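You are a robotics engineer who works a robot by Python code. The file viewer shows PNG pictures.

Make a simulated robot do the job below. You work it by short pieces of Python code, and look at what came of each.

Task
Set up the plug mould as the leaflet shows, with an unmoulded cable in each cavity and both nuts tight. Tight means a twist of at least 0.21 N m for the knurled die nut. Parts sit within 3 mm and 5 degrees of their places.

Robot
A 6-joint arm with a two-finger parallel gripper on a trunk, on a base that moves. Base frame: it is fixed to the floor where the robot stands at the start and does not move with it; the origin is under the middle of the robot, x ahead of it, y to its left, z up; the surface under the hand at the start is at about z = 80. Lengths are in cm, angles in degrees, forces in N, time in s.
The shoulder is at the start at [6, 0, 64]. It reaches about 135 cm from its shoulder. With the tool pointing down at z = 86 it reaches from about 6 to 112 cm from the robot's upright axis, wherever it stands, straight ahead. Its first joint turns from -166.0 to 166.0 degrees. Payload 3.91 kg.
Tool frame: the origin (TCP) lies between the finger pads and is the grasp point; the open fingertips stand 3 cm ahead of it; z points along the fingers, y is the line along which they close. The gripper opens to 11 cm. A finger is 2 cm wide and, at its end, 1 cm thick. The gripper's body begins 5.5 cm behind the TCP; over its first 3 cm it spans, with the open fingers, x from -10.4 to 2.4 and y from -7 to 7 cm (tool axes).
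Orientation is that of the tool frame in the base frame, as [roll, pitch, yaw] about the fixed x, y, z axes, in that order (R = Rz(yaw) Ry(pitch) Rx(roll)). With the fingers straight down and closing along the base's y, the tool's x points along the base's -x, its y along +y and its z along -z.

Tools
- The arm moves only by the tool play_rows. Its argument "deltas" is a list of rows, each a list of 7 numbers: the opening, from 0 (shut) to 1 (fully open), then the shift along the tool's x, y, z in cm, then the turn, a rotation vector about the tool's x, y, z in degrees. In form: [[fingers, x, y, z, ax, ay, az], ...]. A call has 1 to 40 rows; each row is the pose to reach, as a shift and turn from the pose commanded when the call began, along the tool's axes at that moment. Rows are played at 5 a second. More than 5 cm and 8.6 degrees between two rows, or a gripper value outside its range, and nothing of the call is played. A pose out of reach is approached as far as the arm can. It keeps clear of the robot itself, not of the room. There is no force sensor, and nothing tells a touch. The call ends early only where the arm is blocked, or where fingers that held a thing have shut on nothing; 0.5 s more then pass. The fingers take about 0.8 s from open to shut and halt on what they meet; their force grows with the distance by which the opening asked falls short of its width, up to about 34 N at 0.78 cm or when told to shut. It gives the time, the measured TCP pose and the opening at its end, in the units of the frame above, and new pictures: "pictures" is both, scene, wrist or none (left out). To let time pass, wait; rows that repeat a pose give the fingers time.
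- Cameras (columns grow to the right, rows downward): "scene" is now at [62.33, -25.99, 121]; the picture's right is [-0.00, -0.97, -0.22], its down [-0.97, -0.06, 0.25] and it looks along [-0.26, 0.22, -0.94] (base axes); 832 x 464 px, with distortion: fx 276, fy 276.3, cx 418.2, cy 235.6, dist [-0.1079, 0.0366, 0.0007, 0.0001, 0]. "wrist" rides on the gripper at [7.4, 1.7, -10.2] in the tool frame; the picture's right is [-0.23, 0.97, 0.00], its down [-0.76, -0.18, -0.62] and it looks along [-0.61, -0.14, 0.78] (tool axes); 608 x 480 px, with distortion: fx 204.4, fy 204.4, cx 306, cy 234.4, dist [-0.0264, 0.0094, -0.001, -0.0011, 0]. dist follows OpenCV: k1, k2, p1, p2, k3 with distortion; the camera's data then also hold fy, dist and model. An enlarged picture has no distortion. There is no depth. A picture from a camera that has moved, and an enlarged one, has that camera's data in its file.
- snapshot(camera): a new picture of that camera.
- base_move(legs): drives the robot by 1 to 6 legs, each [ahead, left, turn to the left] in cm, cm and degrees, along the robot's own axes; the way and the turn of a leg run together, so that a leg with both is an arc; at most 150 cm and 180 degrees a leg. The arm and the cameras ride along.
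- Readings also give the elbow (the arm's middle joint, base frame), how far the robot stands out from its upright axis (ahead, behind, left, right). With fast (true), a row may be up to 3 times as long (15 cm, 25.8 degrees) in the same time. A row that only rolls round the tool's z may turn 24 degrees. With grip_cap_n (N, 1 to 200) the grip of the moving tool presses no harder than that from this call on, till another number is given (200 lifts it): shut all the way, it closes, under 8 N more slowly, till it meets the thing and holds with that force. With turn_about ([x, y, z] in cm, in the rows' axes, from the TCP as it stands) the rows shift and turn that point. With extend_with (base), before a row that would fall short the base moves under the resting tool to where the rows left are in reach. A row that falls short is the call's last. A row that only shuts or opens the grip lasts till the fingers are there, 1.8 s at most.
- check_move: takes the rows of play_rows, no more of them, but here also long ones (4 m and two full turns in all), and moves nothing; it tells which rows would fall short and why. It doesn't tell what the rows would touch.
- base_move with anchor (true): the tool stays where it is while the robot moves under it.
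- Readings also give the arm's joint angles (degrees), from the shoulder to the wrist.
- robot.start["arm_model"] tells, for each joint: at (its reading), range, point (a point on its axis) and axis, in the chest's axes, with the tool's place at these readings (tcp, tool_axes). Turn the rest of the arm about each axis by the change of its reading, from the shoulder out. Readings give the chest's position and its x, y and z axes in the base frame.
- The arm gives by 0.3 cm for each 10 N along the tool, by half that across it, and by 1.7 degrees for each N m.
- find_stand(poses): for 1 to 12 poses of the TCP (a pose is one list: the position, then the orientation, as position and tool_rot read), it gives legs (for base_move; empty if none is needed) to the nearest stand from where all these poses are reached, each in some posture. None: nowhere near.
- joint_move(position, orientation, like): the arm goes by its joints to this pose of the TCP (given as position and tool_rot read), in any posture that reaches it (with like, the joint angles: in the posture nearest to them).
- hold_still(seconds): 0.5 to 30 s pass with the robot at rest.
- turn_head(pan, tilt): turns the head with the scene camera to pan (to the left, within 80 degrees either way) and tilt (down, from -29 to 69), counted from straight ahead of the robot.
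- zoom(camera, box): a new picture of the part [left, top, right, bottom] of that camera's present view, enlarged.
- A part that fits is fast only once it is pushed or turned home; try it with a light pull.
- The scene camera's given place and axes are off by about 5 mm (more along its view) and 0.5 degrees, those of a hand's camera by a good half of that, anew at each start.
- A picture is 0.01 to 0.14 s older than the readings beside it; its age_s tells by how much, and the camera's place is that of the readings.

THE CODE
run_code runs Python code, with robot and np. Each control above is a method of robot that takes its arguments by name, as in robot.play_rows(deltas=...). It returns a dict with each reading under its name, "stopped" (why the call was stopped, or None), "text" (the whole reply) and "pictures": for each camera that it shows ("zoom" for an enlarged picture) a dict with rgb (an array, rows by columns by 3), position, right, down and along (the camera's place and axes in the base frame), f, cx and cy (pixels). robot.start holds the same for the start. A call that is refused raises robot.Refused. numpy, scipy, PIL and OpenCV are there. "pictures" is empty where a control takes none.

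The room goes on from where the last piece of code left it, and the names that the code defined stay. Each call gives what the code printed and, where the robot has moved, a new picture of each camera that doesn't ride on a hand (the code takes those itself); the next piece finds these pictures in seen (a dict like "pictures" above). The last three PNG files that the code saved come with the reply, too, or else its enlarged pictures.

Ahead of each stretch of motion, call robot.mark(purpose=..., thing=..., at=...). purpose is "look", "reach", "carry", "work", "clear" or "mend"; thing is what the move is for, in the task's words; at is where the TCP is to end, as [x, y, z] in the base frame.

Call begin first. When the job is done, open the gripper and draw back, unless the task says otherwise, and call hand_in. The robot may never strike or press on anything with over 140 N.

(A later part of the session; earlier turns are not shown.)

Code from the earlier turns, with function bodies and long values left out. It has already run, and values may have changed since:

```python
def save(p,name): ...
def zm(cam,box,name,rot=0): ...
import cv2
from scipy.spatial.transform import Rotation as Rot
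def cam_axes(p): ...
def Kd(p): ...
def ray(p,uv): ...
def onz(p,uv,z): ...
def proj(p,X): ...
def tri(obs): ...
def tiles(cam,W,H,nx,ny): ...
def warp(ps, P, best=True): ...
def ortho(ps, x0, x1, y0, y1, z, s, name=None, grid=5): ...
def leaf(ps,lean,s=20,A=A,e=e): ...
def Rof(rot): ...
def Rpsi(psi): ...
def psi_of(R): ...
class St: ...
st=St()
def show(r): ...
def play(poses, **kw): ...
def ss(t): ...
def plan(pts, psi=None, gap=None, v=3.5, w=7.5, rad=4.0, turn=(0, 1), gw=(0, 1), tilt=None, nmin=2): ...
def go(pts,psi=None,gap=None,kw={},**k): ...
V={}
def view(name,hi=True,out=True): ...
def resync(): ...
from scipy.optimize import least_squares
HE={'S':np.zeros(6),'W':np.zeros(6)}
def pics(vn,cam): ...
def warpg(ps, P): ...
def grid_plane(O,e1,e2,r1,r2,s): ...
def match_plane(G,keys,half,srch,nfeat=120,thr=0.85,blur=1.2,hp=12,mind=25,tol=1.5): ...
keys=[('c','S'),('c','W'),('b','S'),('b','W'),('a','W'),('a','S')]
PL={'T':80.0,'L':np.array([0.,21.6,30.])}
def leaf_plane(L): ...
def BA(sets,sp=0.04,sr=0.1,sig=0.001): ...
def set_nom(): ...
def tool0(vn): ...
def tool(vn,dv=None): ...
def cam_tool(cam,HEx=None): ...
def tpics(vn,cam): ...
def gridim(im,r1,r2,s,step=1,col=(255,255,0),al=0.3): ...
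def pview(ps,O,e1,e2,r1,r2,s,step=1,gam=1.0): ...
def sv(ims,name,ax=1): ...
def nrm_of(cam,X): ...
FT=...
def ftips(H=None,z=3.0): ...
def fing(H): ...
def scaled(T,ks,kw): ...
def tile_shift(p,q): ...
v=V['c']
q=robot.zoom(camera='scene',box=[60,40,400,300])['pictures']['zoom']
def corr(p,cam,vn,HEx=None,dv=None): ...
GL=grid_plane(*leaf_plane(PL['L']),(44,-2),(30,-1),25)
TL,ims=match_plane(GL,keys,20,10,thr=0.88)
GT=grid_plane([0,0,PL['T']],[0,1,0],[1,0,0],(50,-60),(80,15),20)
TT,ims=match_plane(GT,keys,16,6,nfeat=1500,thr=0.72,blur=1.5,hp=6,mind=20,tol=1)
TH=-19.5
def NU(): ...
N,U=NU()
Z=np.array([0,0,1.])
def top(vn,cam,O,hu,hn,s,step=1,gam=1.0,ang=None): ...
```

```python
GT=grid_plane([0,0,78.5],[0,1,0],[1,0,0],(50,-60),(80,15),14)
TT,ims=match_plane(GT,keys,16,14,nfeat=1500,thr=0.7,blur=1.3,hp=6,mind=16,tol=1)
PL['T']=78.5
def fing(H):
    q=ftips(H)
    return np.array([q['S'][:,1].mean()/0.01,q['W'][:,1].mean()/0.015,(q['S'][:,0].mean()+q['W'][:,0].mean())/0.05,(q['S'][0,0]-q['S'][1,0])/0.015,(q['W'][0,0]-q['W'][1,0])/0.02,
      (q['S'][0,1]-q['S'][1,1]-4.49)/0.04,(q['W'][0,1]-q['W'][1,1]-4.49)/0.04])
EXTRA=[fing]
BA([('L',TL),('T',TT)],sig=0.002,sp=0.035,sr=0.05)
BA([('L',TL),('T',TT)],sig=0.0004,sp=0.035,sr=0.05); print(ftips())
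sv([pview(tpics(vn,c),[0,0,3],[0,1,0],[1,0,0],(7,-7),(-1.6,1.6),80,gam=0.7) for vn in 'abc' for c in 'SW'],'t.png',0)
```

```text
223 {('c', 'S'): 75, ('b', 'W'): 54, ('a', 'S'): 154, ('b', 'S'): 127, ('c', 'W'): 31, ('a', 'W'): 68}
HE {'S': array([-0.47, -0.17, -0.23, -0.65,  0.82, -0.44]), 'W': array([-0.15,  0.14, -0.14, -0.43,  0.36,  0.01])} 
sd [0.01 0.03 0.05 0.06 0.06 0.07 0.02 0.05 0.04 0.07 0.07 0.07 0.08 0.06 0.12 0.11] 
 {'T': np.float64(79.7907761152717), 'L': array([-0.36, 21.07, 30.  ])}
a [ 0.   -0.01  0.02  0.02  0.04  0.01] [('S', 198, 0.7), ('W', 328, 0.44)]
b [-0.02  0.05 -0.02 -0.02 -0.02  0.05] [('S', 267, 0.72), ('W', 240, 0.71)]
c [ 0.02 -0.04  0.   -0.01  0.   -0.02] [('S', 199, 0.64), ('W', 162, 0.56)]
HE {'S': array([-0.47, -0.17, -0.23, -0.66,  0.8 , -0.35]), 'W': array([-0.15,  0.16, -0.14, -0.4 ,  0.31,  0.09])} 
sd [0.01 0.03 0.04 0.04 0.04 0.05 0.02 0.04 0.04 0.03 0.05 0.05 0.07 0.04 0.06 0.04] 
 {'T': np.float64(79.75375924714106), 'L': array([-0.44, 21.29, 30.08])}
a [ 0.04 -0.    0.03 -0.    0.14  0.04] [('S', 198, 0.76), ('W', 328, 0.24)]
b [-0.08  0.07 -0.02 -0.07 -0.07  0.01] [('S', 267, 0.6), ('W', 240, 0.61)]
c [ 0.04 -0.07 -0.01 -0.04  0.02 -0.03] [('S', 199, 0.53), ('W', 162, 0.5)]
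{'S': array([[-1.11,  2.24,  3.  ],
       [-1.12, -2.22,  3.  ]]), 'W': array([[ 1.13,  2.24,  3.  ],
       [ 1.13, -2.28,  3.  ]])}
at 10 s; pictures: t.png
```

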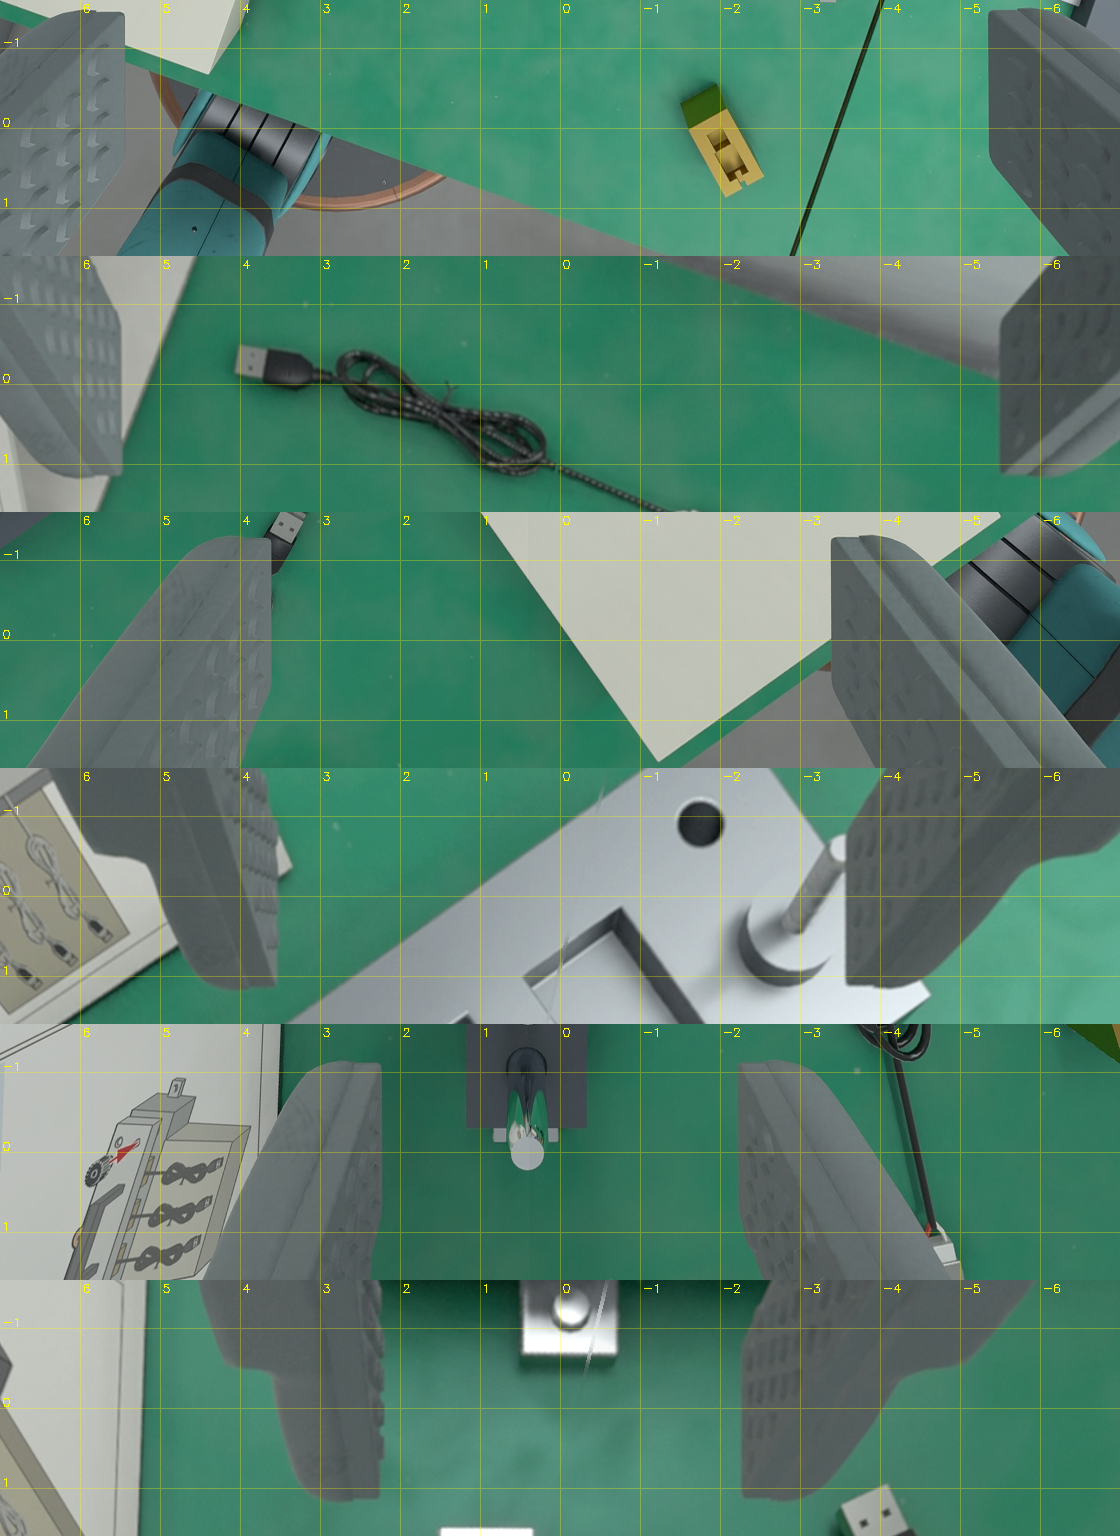

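```python
def px2(u,v,row): return [(v-256*row)/80-1.6,7-u/80,3]
FTV={('a','S'):[nrm_of('S',px2(124.5,11,0)),nrm_of('S',px2(988.5,11,0))],('a','W'):[nrm_of('W',px2(122,474,1)),nrm_of('W',px2(1000,473,1))],
     ('b','S'):[nrm_of('S',px2(271,538,2)),nrm_of('S',px2(831,537,2))],('b','W'):[nrm_of('W',px2(277,986,3)),nrm_of('W',px2(846,985,3))],
     ('c','S'):FT['S'],('c','W'):FT['W']}
HE['G']=np.zeros(6); HE['S']=np.zeros(6); HE['W']=np.zeros(6); DV={}
def corr(p,cam,vn,HEx=None,dv=None,intool=False):
    H=HEx or HE
    o,R=cam_tool(cam,H); P,Rt=tool(vn,dv); o=P+Rt@o; R=Rt@R
    if cam=='S': o=o+H['G'][:3]; R=Rot.from_rotvec(H['G'][3:],degrees=True).as_matrix()@R
    if intool: o=Rt.T@(o-P); R=Rt.T@R
    q=dict(p); q.update(position=o,right=R[:,0],down=R[:,1],along=R[:,2],cx=p['cx']-0.5,cy=p['cy']-0.5); return q
def tpics(vn,cam):
    v=V[vn]; return [corr(p,cam,vn,intool=True) for p in [v[cam]]+v.get('T'+cam,[])+v.get('Z'+cam,[])]
def ftips(H=None,z=3.0):
    q={}
    for (vn,c),n_ in FTV.items():
        p=corr(V[vn][c],c,vn,H,np.zeros(6),True); o=p['position']; d=np.array(n_)@np.array([p['right'],p['down'],p['along']]); q[vn,c]=o+d*((z-o[2])/d[:,2])[:,None]
    return q
def fing(H):
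    q=ftips(H); r=[]; hw=np.mean([np.abs(a[:,0]).mean() for a in q.values()])
    for (vn,c),a in q.items():
        r+=[a[:,1].mean()/0.015,(a[0,1]-a[1,1]-V[vn]['gap'])/0.04,(abs(a[0,0])-hw)/0.015,(abs(a[1,0])-hw)/0.015]
    return np.array(r)
EXTRA=[fing]
PRI=dict(Sp=0.5,Sr=0.5,Gp=0.5,Gr=0.5)
def BA(sets,sp=0.035,sr=0.05,sig=0.0004):
    vns=sorted({k[0] for _,T in sets for t in T for k in t}); keys=[(vn,c) for vn in vns for c in 'SW']
    ti=[];ki=[];nn=[];pl=[];n=0
    for nm,T in sets:
        for t in T:
            for k,x in t.items(): ti.append(n);ki.append(keys.index(k));nn.append(np.r_[x,1]/np.linalg.norm(np.r_[x,1]));pl.append(nm=='L')
            n+=1
    ti,ki,nn,pl=map(np.array,(ti,ki,nn,pl))
    def res(x,raw=False):
        H={'S':x[:6],'W':x[6:12],'G':x[16:22]}; O=[];R=[]
        for vn,c in keys:
            i=vns.index(vn); q=corr(V[vn][c],c,vn,H,x[22+6*i:28+6*i]); O.append(q['position']);R.append(np.array([q['right'],q['down'],q['along']]).T)
        O=np.array(O)[ki];R=np.array(R)[ki]; d=np.einsum('nij,nj->ni',R,nn)
        A_,e_,up_=leaf_plane(x[13:16]); nl=np.cross(e_,up_)
        Nn=np.where(pl[:,None],nl,[0,0,1.]); D=np.where(pl,nl@A_,x[12])
        t=(D-(Nn*O).sum(1))/(Nn*d).sum(1)
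        M=(np.eye(3)-d[:,:,None]*d[:,None,:])/(t*t)[:,None,None]
        Aa=np.zeros((n,3,3));bb=np.zeros((n,3))
        np.add.at(Aa,ti,M+10*Nn[:,:,None]*Nn[:,None,:]); np.add.at(bb,ti,np.einsum('nij,nj->ni',M,O)+10*Nn*D[:,None])
        X=np.linalg.solve(Aa,bb[...,None])[...,0][ti]-O; X/=np.linalg.norm(X,axis=1)[:,None]
        r=(X-d)/sig
        if raw: return np.linalg.norm(r,axis=1)
        a=np.linalg.norm(r,axis=1)+1e-9; r=r*(np.sqrt(np.log1p(a*a))/a)[:,None]
        pr=[x[:3]/PRI['Sp'],x[3:6]/PRI['Sr'],x[6:9]/0.3,x[9:12]/0.3,x[16:19]/PRI['Gp'],x[19:22]/PRI['Gr'],(x[22:].reshape(-1,6)/np.array([sp]*3+[sr]*3)).ravel()]
        return np.concatenate([r.ravel()*0.7]+pr+[f(H) for f in EXTRA])
    x0=np.r_[HE['S'],HE['W'],PL['T'],PL['L'],HE['G'],np.concatenate([DV.get(vn,np.zeros(6)) for vn in vns])]
    s=least_squares(res,x0,max_nfev=60); x=s.x; sd=np.sqrt(np.diag(np.linalg.inv(s.jac.T@s.jac)))
    HE['S'],HE['W'],PL['T'],PL['L'],HE['G']=x[:6],x[6:12],x[12],x[13:16],x[16:22]
    for i,vn in enumerate(vns): DV[vn]=x[22+6*i:28+6*i]
    a=res(x,True)
    print('cost',s.cost,'HE',HE,'\nsd',sd[:22],'\n',PL)
    for vn in vns: print(vn,DV[vn],[ (c,int((ki==keys.index((vn,c))).sum()),round(float(np.median(a[ki==keys.index((vn,c))]))*sig*1000,2)) for c in 'SW' if (ki==keys.index((vn,c))).any()])
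BA([('L',TL),('T',TT)],sig=0.003)
BA([('L',TL),('T',TT)]); print(ftips())
```

```text
cost 27.65727037919651 HE {'S': array([-0.54,  0.01, -0.12, -0.41,  0.49, -0.04]), 'W': array([-0.1 ,  0.29, -0.15, -0.16,  0.27,  0.08]), 'G': array([-0.16, -0.14,  0.11, -0.02,  0.03,  0.28])} 
sd [0.02 0.14 0.27 0.08 0.16 0.28 0.02 0.03 0.03 0.08 0.06 0.05 0.06 0.07 0.15 0.16 0.02 0.02 0.31 0.06 0.06 0.32] 
 {'T': np.float64(79.85544483993371), 'L': array([-0.48, 21.32, 30.04])}
a [-0.   -0.    0.01  0.01 -0.01  0.  ] [('S', 198, 0.26), ('W', 328, 0.16)]
b [-0.    0.03 -0.03  0.01  0.02  0.02] [('S', 267, 0.19), ('W', 240, 0.16)]
c [ 0.01 -0.03  0.03 -0.01  0.01 -0.01] [('S', 199, 0.21), ('W', 162, 0.22)]
cost 139.70263991820408 HE {'S': array([-0.56,  0.01, -0.11, -0.45,  0.53, -0.  ]), 'W': array([-0.09,  0.29, -0.18, -0.15,  0.22,  0.07]), 'G': array([-0.16, -0.14,  0.11,  0.  , -0.  ,  0.3 ])} 
sd [0.01 0.05 0.09 0.03 0.06 0.09 0.01 0.02 0.02 0.03 0.04 0.04 0.04 0.03 0.05 0.03 0.01 0.01 0.1  0.02 0.01 0.11] 
 {'T': np.float64(79.83479718368719), 'L': array([-0.5 , 21.35, 30.05])}
a [-0.    0.01  0.03  0.02 -0.01  0.01] [('S', 198, 0.16), ('W', 328, 0.08)]
b [ 0.01  0.02 -0.05  0.03  0.02  0.03] [('S', 267, 0.1), ('W', 240, 0.07)]
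c [-0.   -0.03  0.02 -0.01  0.03 -0.03] [('S', 199, 0.1), ('W', 162, 0.07)]
{('a', 'S'): array([[-1.06,  5.47,  3.  ],
       [-1.05, -5.45,  3.  ]]), ('a', 'W'): array([[ 1.05,  5.52,  3.  ],
       [ 1.05, -5.52,  3.  ]]), ('b', 'S'): array([[-1.05,  3.54,  3.  ],
       [-1.06, -3.54,  3.  ]]), ('b', 'W'): array([[ 1.05,  3.57,  3.  ],
       [ 1.04, -3.59,  3.  ]]), ('c', 'S'): array([[-1.05,  2.26,  3.  ],
       [-1.05, -2.25,  3.  ]]), ('c', 'W'): array([[ 1.06,  2.27,  3.  ],
       [ 1.06, -2.28,  3.  ]])}
at 10 s; pictures: none, as the robot has not moved
```

```python
GL=grid_plane(*leaf_plane(PL['L']),(44,-2),(30,-1),25)
TL,ims=match_plane(GL,keys,20,6,thr=0.88)
GT=grid_plane([0,0,PL['T']],[0,1,0],[1,0,0],(50,-60),(80,15),14)
TT,ims=match_plane(GT,keys,16,4,nfeat=1500,thr=0.7,blur=1.3,hp=6,mind=16,tol=0.7)
BA([('L',TL),('T',TT)],sig=0.0002)
sv([top(vn,c,[51.9,-5,82.85],14,6,42) for vn,c in [('b','S'),('b','W'),('a','S')]],'t.png',0)
sv([top(vn,c,[63.7,19,85],5,2,100) for vn,c in [('c','S'),('c','W'),('b','S')]],'t2.png',0)
```

```text
271 {('c', 'S'): 125, ('c', 'W'): 134, ('b', 'S'): 141, ('b', 'W'): 181, ('a', 'W'): 263, ('a', 'S'): 34}
code14:20: RuntimeWarning: overflow encountered in cast
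  uv=proj(p,P.reshape(-1,3)).reshape(H,W,2).astype(np.float32); u=np.ascontiguousarray(uv[...,0]); w_=np.ascontiguousarray(uv[...,1])
152 {('c', 'S'): 33, ('b', 'S'): 84, ('c', 'W'): 22, ('a', 'S'): 103, ('a', 'W'): 53, ('b', 'W'): 34}
cost 165.5127308657641 HE {'S': array([-0.56,  0.01, -0.11, -0.45,  0.51, -0.01]), 'W': array([-0.1 ,  0.29, -0.18, -0.16,  0.23,  0.08]), 'G': array([-0.16, -0.14,  0.12, -0.  , -0.  ,  0.31])} 
sd [0.01 0.03 0.06 0.03 0.04 0.06 0.01 0.01 0.01 0.03 0.03 0.03 0.04 0.03 0.04 0.02 0.01 0.01 0.07 0.01 0.01 0.07] 
 {'T': np.float64(79.82189743884688), 'L': array([-0.49, 21.34, 30.03])}
a [-0.01  0.01  0.02  0.01 -0.02  0.02] [('S', 137, 0.15), ('W', 316, 0.07)]
b [ 0.    0.02 -0.05  0.03  0.01  0.03] [('S', 225, 0.07), ('W', 215, 0.05)]
c [ 0.   -0.03  0.03  0.    0.02 -0.03] [('S', 158, 0.07), ('W', 156, 0.05)]
at 10 s; pictures: t.png, t2.png
```

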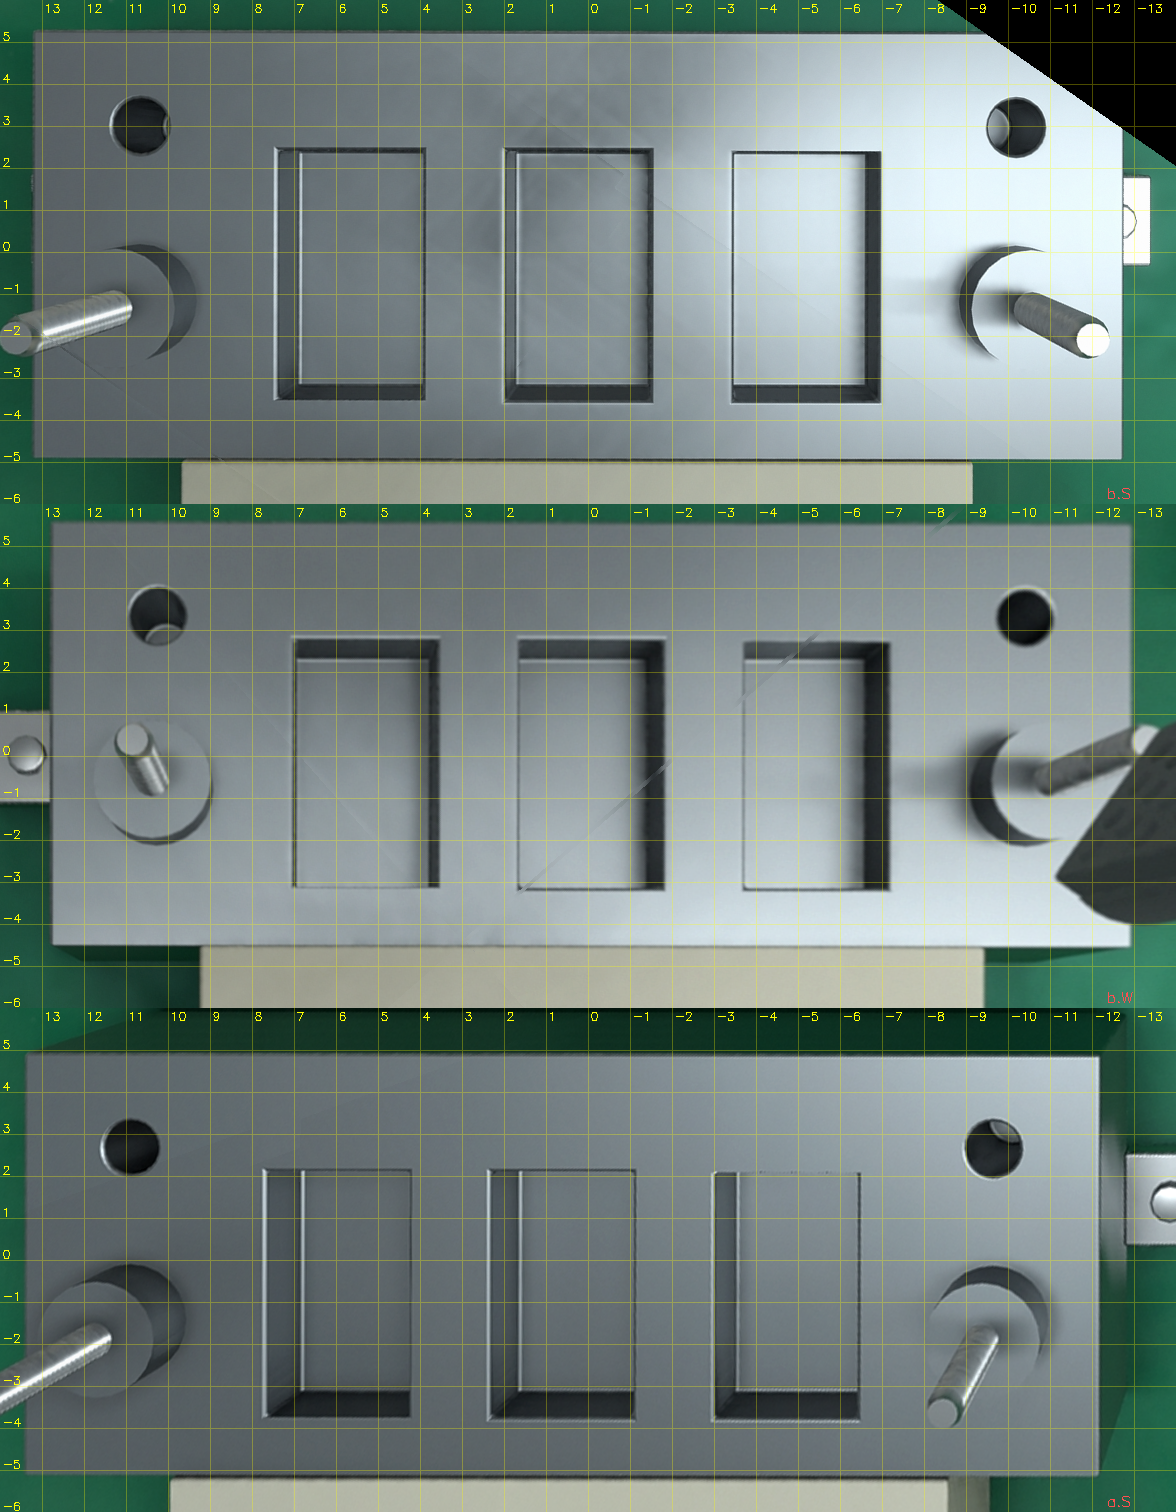

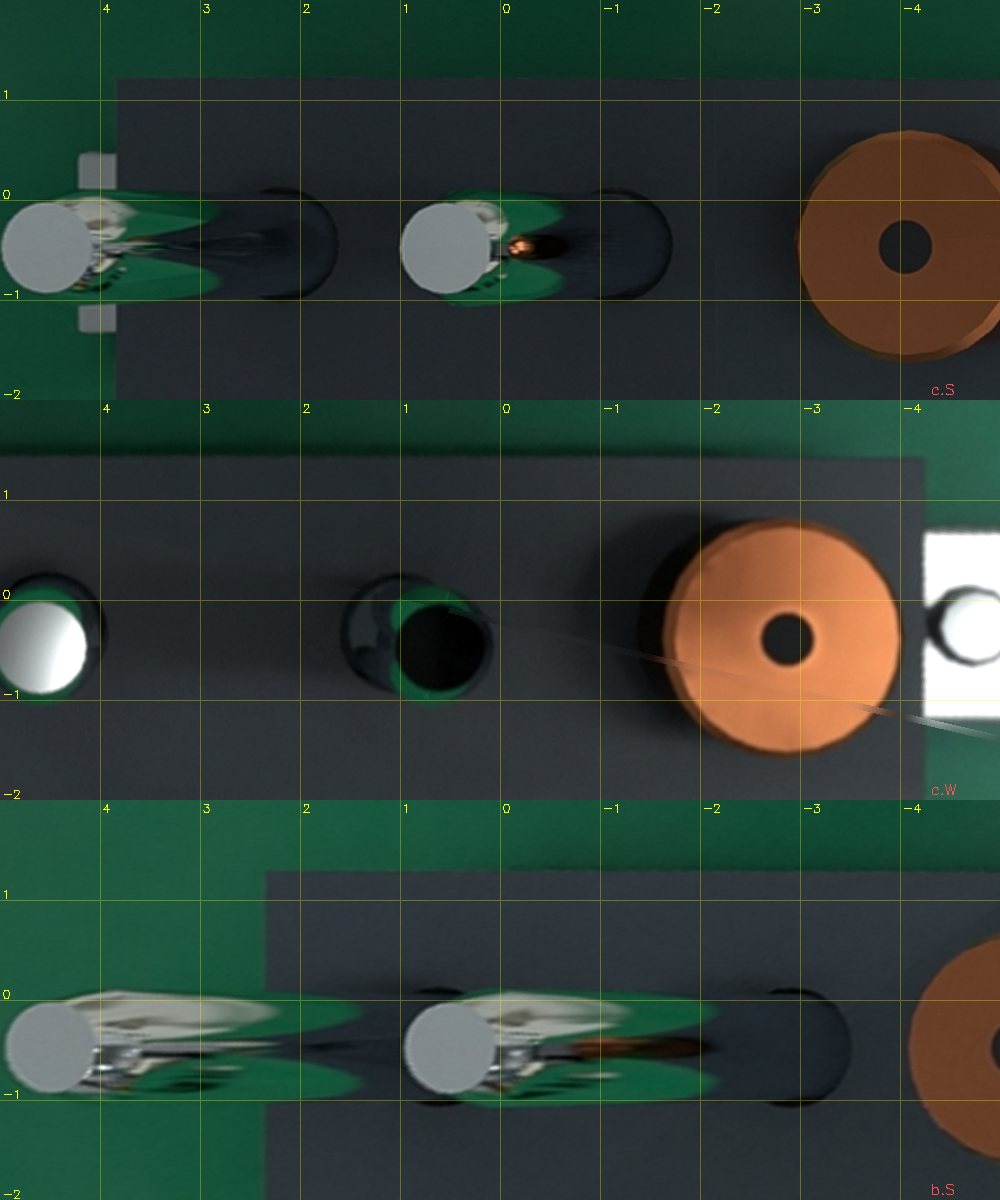

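```python
import warnings; warnings.filterwarnings('ignore')
def campos(vn,c): return corr(V[vn][c],c,vn)['position']
def tri3(obs):
    A_=np.zeros((3,3));b=np.zeros(3);L=[]
    for o,X in obs:
        r=(X-o)/np.linalg.norm(X-o);M=np.eye(3)-np.outer(r,r);w=1/np.linalg.norm(X-o)**2;A_+=M*w;b+=M@o*w;L.append((M,o))
    X=np.linalg.solve(A_,b); return X,np.array([np.linalg.norm(M@(X-o)) for M,o in L])
def axes(ang): return np.array([np.cos(np.radians(ang)),np.sin(np.radians(ang)),0]),np.array([-np.sin(np.radians(ang)),np.cos(np.radians(ang)),0])
def tritop(keys,O,hu,hn,s,px,ang=None,ax=0):
    n,u=(N,U) if ang is None else axes(ang); obs=[]
    for (a,b) in px:
        if ax==0: i=int(b//round(2*hn*s)); b=b-i*round(2*hn*s)
        else: i=int(a//round(2*hu*s)); a=a-i*round(2*hu*s)
        obs.append((campos(*keys[i]),np.array(O)+u*(hu-a/s)+n*(hn-b/s)))
    X,e_=tri3(obs); print('X',X,'u,n %.2f %.2f'%((X-O)@u,(X-O)@n),'res',e_); return X
k3=[('b','S'),('b','W'),('a','S')]; O=[51.9,-5,82.85]
HL=tritop(k3,O,14,6,42,[(140,126),(158,615),(130,1147)])
HR=tritop(k3,O,14,6,42,[(1016,127),(1025,617),(993,1148)])
tritop(k3,O,14,6,42,[(1093,340),(1146,741),(942,1413)])
tritop(k3,O,14,6,42,[(15,340),(132,740)])
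k4=[('c','S'),('c','W'),('b','S')]; O=[63.7,19,85]
PIN1=tritop(k4,O,5,2,100,[(446,247.5),(440,647.5),(450,1048)])
PIN2=tritop(k4,O,5,2,100,[(47,247.5),(41,647.5),(51,1047.5)])
BUSH=tritop(k4,O,5,2,100,[(905,247),(787,640)])
tritop(k4,O,5,2,100,[(615,244),(402,633),(790,1047)])
sv([top(vn,c,(HL+HR)/2-3*N,14,6,42) for vn,c in k3],'t.png',0)
# commanded pose versus fitted pose
for vn in 'abc':
    P,R=tool(vn); print(vn,P-V[vn]['cP'],Rot.from_matrix(R@V[vn]['cR'].T).as_rotvec(degrees=True))
```

```text
X [58.1   3.55 83.85] u,n 10.13 2.99 res [0.01 0.01 0.02]
X [ 51.4 -15.3  83.8] u,n -9.87 2.97 res [0.   0.   0.01]
X [ 47.63 -13.94  88.13] u,n -9.85 -1.04 res [0.01 0.02 0.01]
X [54.31  4.91 88.17] u,n 10.15 -1.03 res [0.01 0.01]
X [63.45 19.71 84.93] u,n 0.59 -0.48 res [0. 0. 0.]
X [64.78 23.49 84.94] u,n 4.59 -0.48 res [0. 0. 0.]
X [62.1  15.96 83.34] u,n -3.40 -0.49 res [0. 0.]
X [63.44 19.69 82.07] u,n 0.57 -0.48 res [0.01 0.01 0.01]
a [-0.01 -0.01  0.  ] [ 0.06 -0.04  0.05]
b [-0.22  0.06  0.1 ] [-0.02 -0.17 -0.05]
c [-0.14  0.11  0.04] [-0.1   0.29  0.21]
at 10 s; pictures: t.png
```

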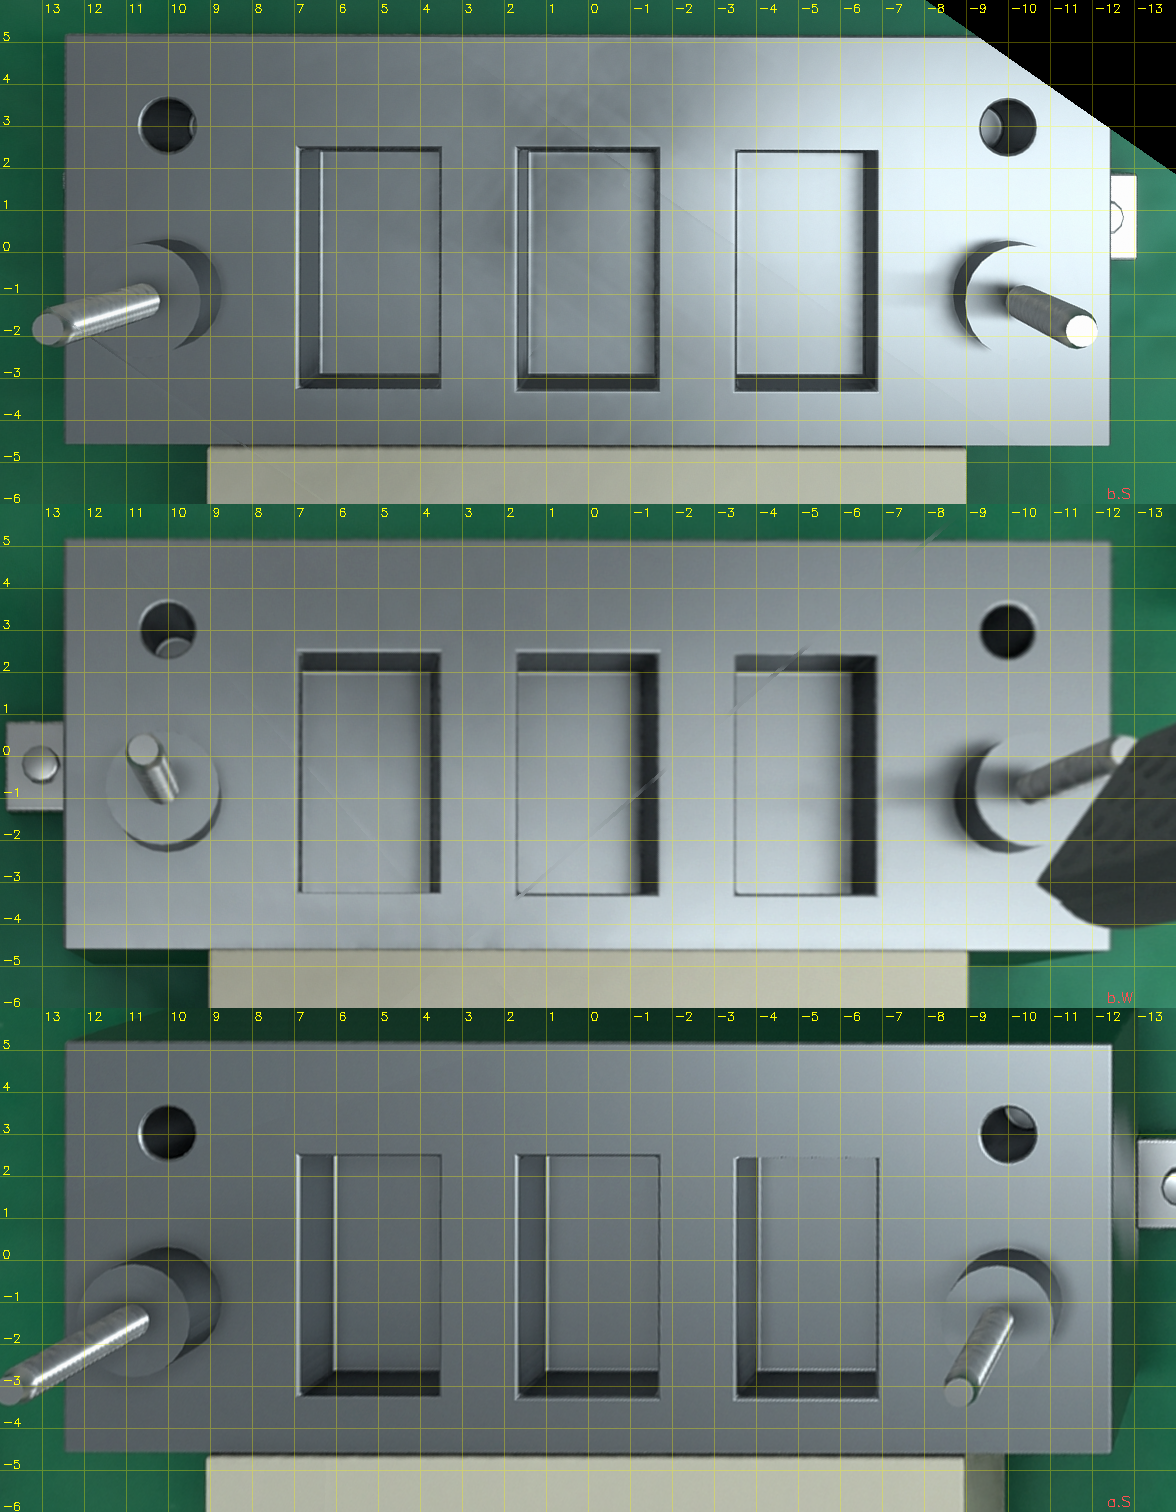

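```python
TH=-19.57; N,U=NU(); M0=(HL+HR)/2-3*N; M0[2]=83.83; print(M0)
def M(u,n,z=0): return M0+U*u+N*n+Z*z
sv([top(vn,c,M(u,3,-2),1.6,1.6,120) for vn,c,u in [('b','S',-10),('a','S',-10),('b','W',10)]],'t.png',1)
sv([np.hstack([top(vn,c,M(u,-1,1.2),2,2,90) for vn,c,u in [('b','S',10),('a','S',10),('b','W',10)]]),np.hstack([top(vn,c,M(0,-0.4,-1.5),2,3.3,90) for vn,c in k3])],'t2.png',0)
sv([pview(tpics('c','S'),[-1.05,0,0],[0,1,0],[0,0,1],(7,-7),(-3,4),70,gam=0.7),pview(tpics('c','W'),[1.05,0,0],[0,1,0],[0,0,1],(7,-7),(-6,4),70,gam=0.7)],'t3.png',0)
```

```text
[51.93 -4.87 83.83]
at 10 s; pictures: t.png, t2.png, t3.png
```

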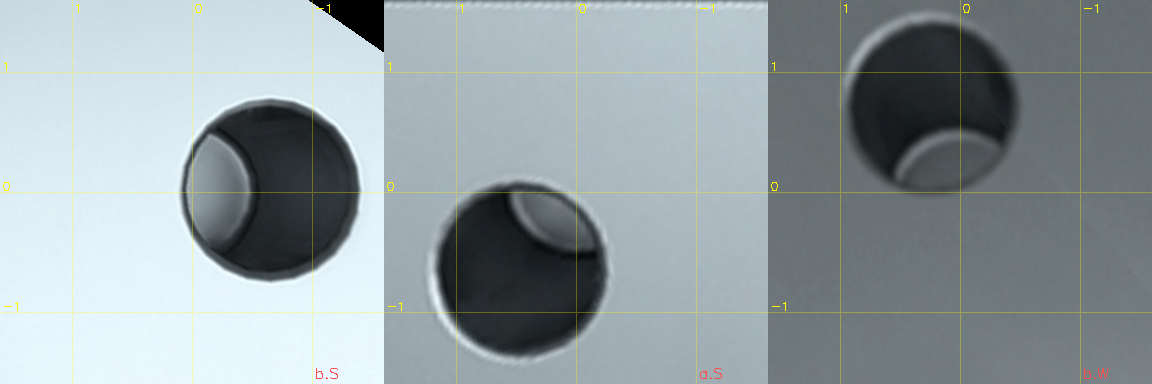

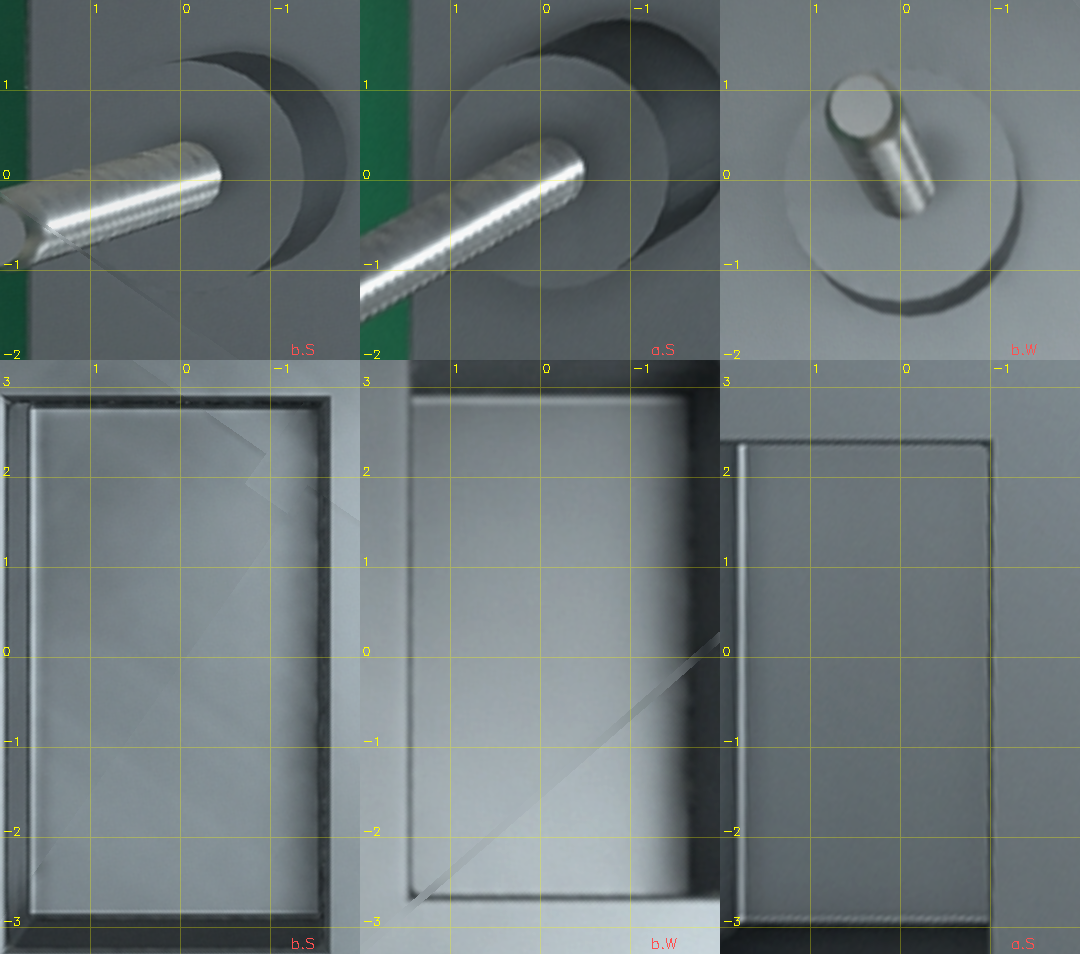

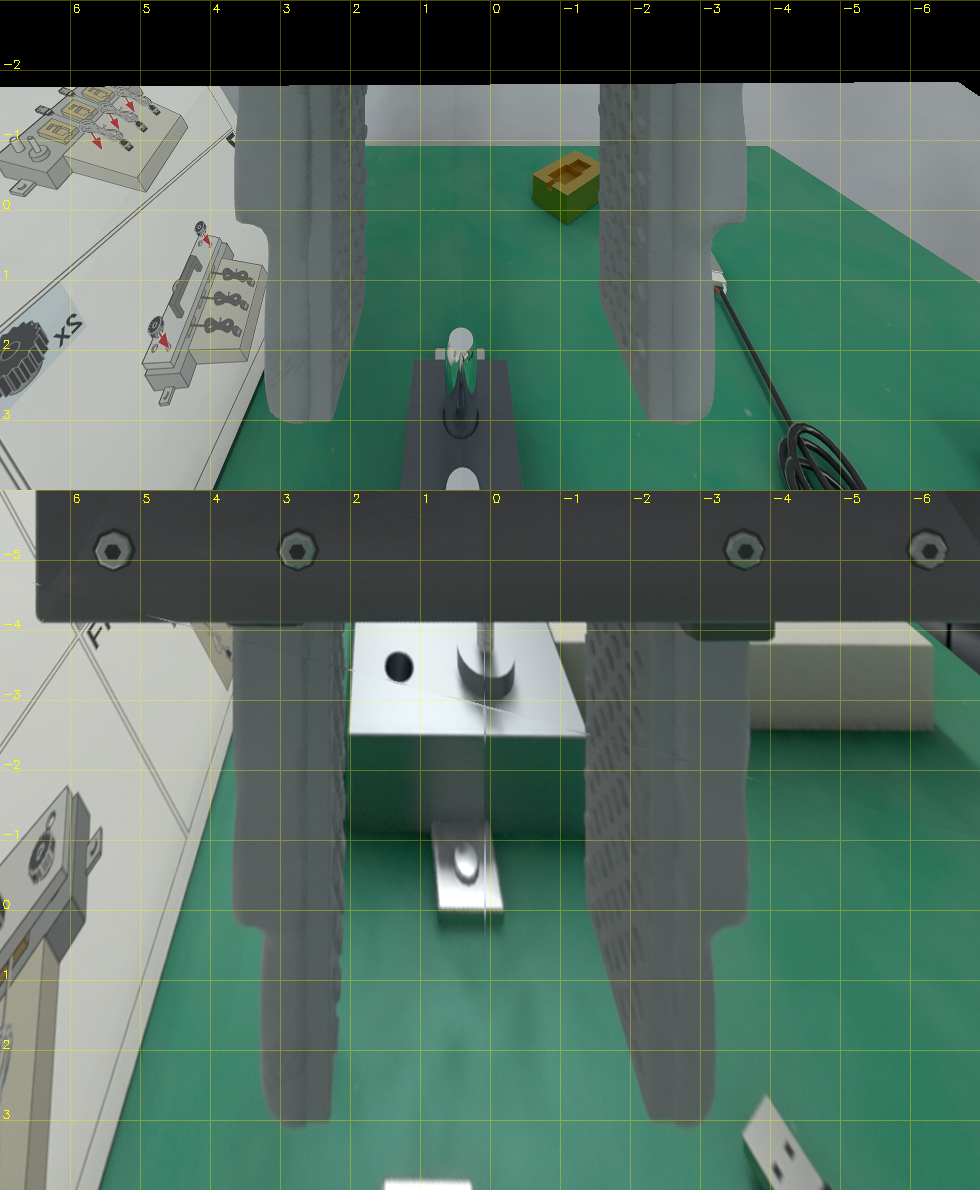

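```python
cnt=[0]
def meas(hi=False,name=None):
    cnt[0]+=1; vn=name or 'v%d'%cnt[0]; view(vn,hi=hi,out=False); P,R=tool(vn)
    print(vn,'tool',P,'mould u,n,z',np.array([(P-M0)@U,(P-M0)@N,P[2]-M0[2]]),'psi %.2f'%psi_of(R),'tilt',Rot.from_matrix(R@Rpsi(psi_of(R)).T).as_rotvec(degrees=True),'err',P-st.P)
    st.vn=vn; return vn
def sync(vn=None):
    st.P,st.R=tool(vn or st.vn)
def zoomat(vn,cam,X,frac=6):
    p=corr(V[vn][cam],cam,vn); u,v_=proj(p,X)[0]; h,w,_=p['rgb'].shape; bw,bh=w/frac,h/frac
    l=int(np.clip(u-bw/2,0,w-bw-1)); t=int(np.clip(v_-bh/2,0,h-bh-1))
    q=robot.zoom(camera={'S':'scene','W':'wrist'}[cam],box=[l,t,int(l+bw),int(t+bh)])['pictures']['zoom']
    V[vn].setdefault('Z'+cam,[]).append(q); return q
PS=TH-90
sync('c')
G1=PIN1+Z*(3-1.7)
robot.mark(purpose='reach',thing='guide pin',at=list(G1))
r=go([G1+Z*5,G1+Z*2.5],psi=PS,gap=3.0,v=3,rad=2.5)
vn=meas(True)
sv([top(vn,c,PIN1,3,3,80) for c in 'SW'],'t.png')
print(tool(vn)[1].T@(PIN1-tool(vn)[0]))
```

```text
t 11.2 pos [63.59, 19.75, 88.76] rot [179.9, -0.3, 70.2] psi -109.80 gap 3.05 j [-19.0, 2.5, 0.0, 106.6, 0.2, 70.5, 128.6] stopped None
   cmd [63.45 19.71 88.73] err [0.14 0.04 0.03] rot err [ 0.25 -0.2  -0.23]
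v1 tool [63.6  19.82 88.78] mould u,n,z [27.17  2.73  4.95] psi -109.74 tilt [ 0.34 -0.22 -0.  ] err [0.16 0.1  0.04]
[-0.18 -0.12  3.84]
at 11 s; pictures: scene, t.png
```

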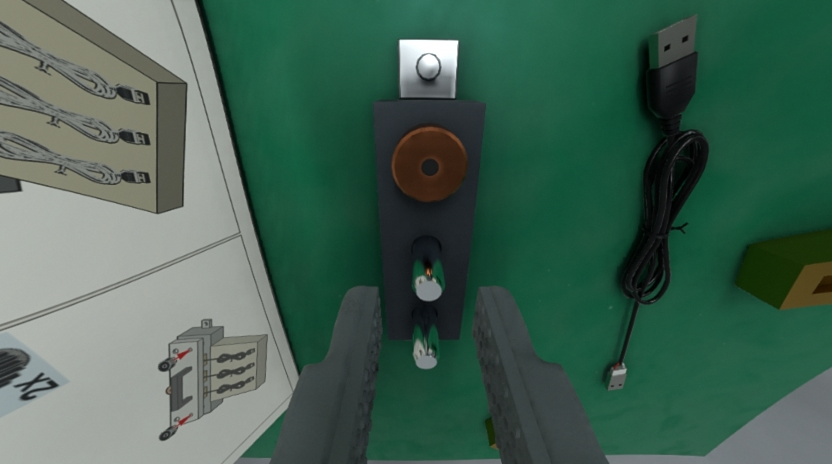

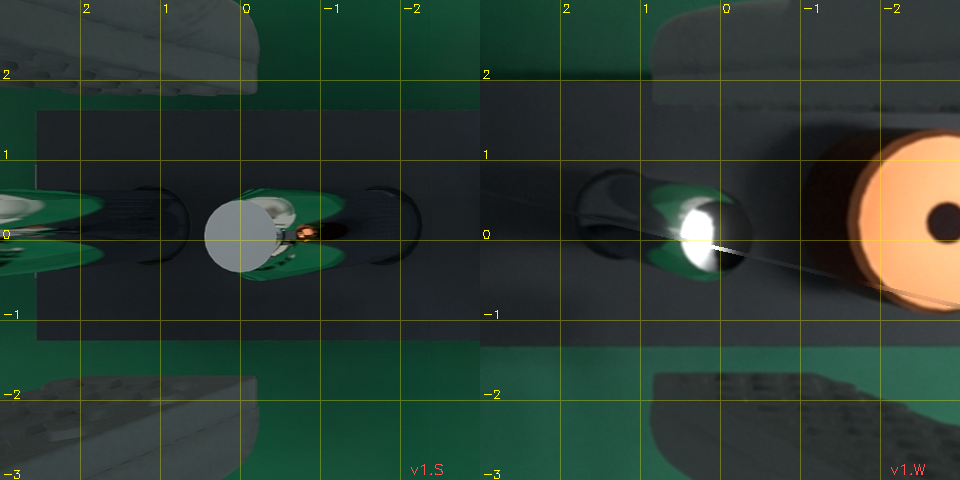

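```python
def H4(P,R): T=np.eye(4);T[:3,:3]=R;T[:3,3]=P;return T
LOG=[]
C=H4(V['a']['cP'],V['a']['cR']); LOG.append((C,H4(*tool('a')),V['a']['j']))
C=H4(V['b']['cP'],V['b']['cR']); LOG.append((C,H4(*tool('b')),V['b']['j']))
C=C@np.linalg.inv(H4(V['b']['P'],V['b']['R']))@H4(V['c']['cP'],V['c']['cR']); LOG.append((C,H4(*tool('c')),V['c']['j']))
C=C@np.linalg.inv(H4(*tool('c')))@H4(st.P,st.R); LOG.append((C,H4(*tool('v1')),V['v1']['j']))
st.T=C@np.linalg.inv(H4(st.P,st.R))
for C,Mm,j in LOG: print(Mm[:3,3]-C[:3,3],Rot.from_matrix(Mm[:3,:3]@C[:3,:3].T).as_rotvec(degrees=True),j)
def sync(vn=None,d=None):
    C=st.T@H4(st.P,st.R); st.P,st.R=tool(vn or st.vn)
    if d is not None: st.P=st.P+d
    st.T=C@np.linalg.inv(H4(st.P,st.R))
def grip(gap,n=1,**kw): return play([(st.P,st.R,gap/11.)]*n,**kw)
sync(d=-0.02*U-0.05*N)
r=go([G1],psi=PS,gap=2.2,v=1.5)
r=grip(0)
vn=meas()
robot.mark(purpose='carry',thing='guide pin',at=list(M(-10,3,3.6)))
r=go([G1+Z*3],v=1.2)
vn=meas(True)
sv([pview(tpics(vn,c),[0,0,0],[0,1,0],[0,0,1],(3,-3),(0,8),100,gam=0.7) for c in 'SW'],'t.png')
```

```text
[-0.01 -0.01  0.  ] [ 0.06 -0.04  0.05] [30.6, -2.3, 0.0, 81.5, 0.1, 100.7, -30.5]
[-0.22  0.06  0.1 ] [-0.02 -0.17 -0.05] [3.8, -15.4, 0.0, 108.8, 0.0, 86.3, 51.2]
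[-0.28  0.08  0.15] [-0.21  0.1   0.11] [-16.1, -1.2, 0.0, 102.9, -0.1, 78.4, 125.4]
[-0.14  0.16  0.18] [ 0.13 -0.12 -0.06] [-19.0, 2.5, 0.0, 106.6, 0.2, 70.5, 128.6]
t 12.1 pos [63.42, 19.56, 86.23] rot [-180.0, 0.2, 70.3] psi -109.70 gap 2.26 j [-19.0, 3.2, 0.0, 108.6, -0.2, 68.1, 128.8] stopped None
   cmd [63.45 19.71 86.23] err [-0.03 -0.15 -0.  ] rot err [-0.19  0.07 -0.13]
t 12.6 pos [63.46, 19.53, 86.21] rot [179.9, 0.2, 70.7] psi -109.30 gap 1.05 j [-18.9, 3.2, 0.0, 108.6, -0.2, 68.2, 128.3] stopped None
   cmd [63.45 19.71 86.23] err [ 0.01 -0.18 -0.02] rot err [-0.22 -0.03  0.27]
v2 tool [63.48 19.61 86.17] mould u,n,z [26.94  2.69  2.34] psi -109.29 tilt [-0.18  0.05  0.  ] err [ 0.04 -0.1  -0.06]
t 13.9 pos [63.48, 19.62, 89.2] rot [179.9, 0.2, 70.8] psi -109.20 gap 1.05 j [-19.0, 2.4, 0.0, 106.2, -0.2, 71.4, 128.3] stopped None
   cmd [63.45 19.71 89.23] err [ 0.03 -0.09 -0.03] rot err [-0.22 -0.03  0.37]
v3 tool [63.43 19.62 89.19] mould u,n,z [26.93  2.64  5.36] psi -109.25 tilt [-0.21  0.05  0.  ] err [-0.01 -0.09 -0.04]
at 14 s; pictures: scene, t.png
```

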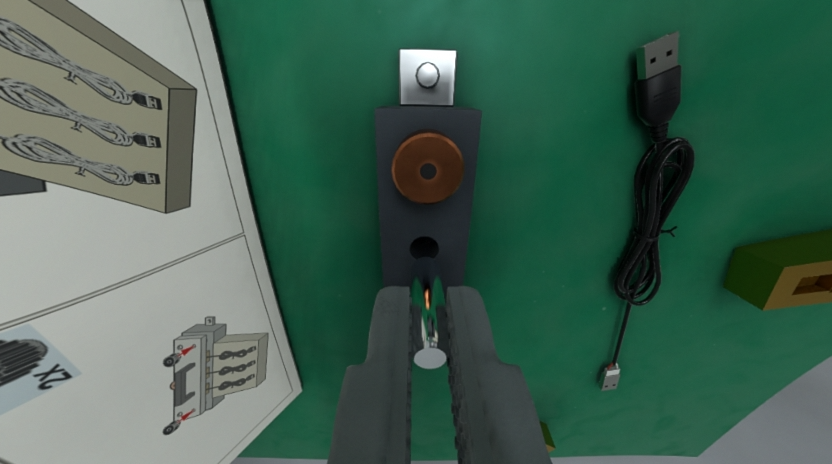

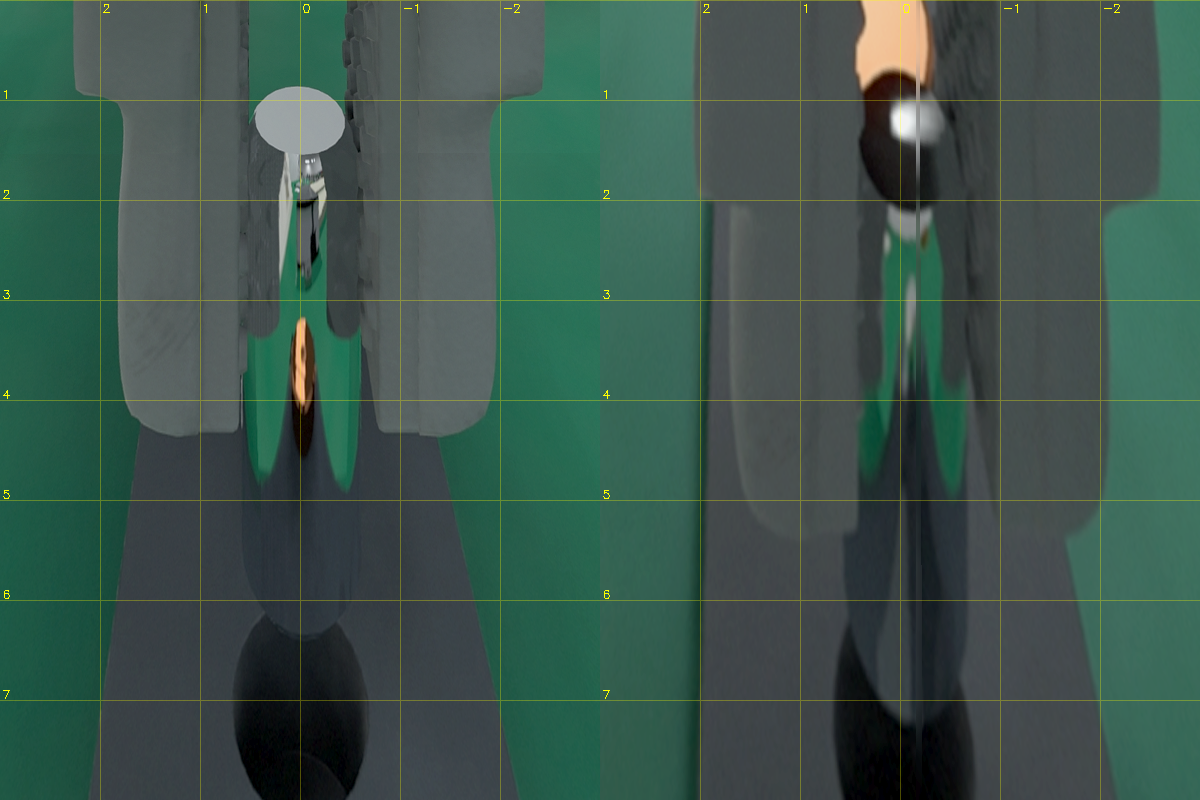

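```python
C=st.T@H4(st.P,st.R); print(tool('v3')[0]-C[:3,3],Rot.from_matrix(tool('v3')[1]@C[:3,:3].T).as_rotvec(degrees=True))
st.P=C[:3,3]+np.array([-0.16,0.1,0.16]); st.R=C[:3,:3]; st.T=np.eye(4)
PINb=np.array([0.09,-0.03,5.8])
tgt=M(-10,3,0.5)-Rpsi(PS)@PINb
robot.mark(purpose='carry',thing='guide pin',at=list(tgt-Z*2.7))
r=go([st.P+Z*4,tgt+Z*3,tgt],psi=PS,v=3.5,rad=3)
vn=meas(True)
P,R=tool(vn); tip=P+R@PINb; print('tip u,n,z',(tip-M0)@U,(tip-M0)@N,tip[2]-M0[2])
sv([top(vn,c,M(-10,3,0),2.5,2.5,110,gam=0.8) for c in 'SW'],'t.png')
```

```text
[-0.21  0.07  0.14] [-0.07 -0.07  0.26]
t 18.1 pos [51.36, -15.39, 90.09] rot [179.9, 0.1, 70.7] psi -109.30 gap 1.05 j [18.7, -10.0, 0.0, 117.9, -0.2, 72.0, 90.6] stopped None
   cmd [ 51.4  -15.39  90.13] err [-0.04  0.   -0.04] rot err [-0.13 -0.06  0.27]
v4 tool [ 51.38 -15.42  90.08] mould u,n,z [-10.12   3.02   6.25] psi -109.29 tilt [-0.11  0.04  0.  ] err [-0.02 -0.03 -0.05]
tip u,n,z -10.044076852808413 2.989898353340966 0.45012354523409215
at 18 s; pictures: scene, t.png
```

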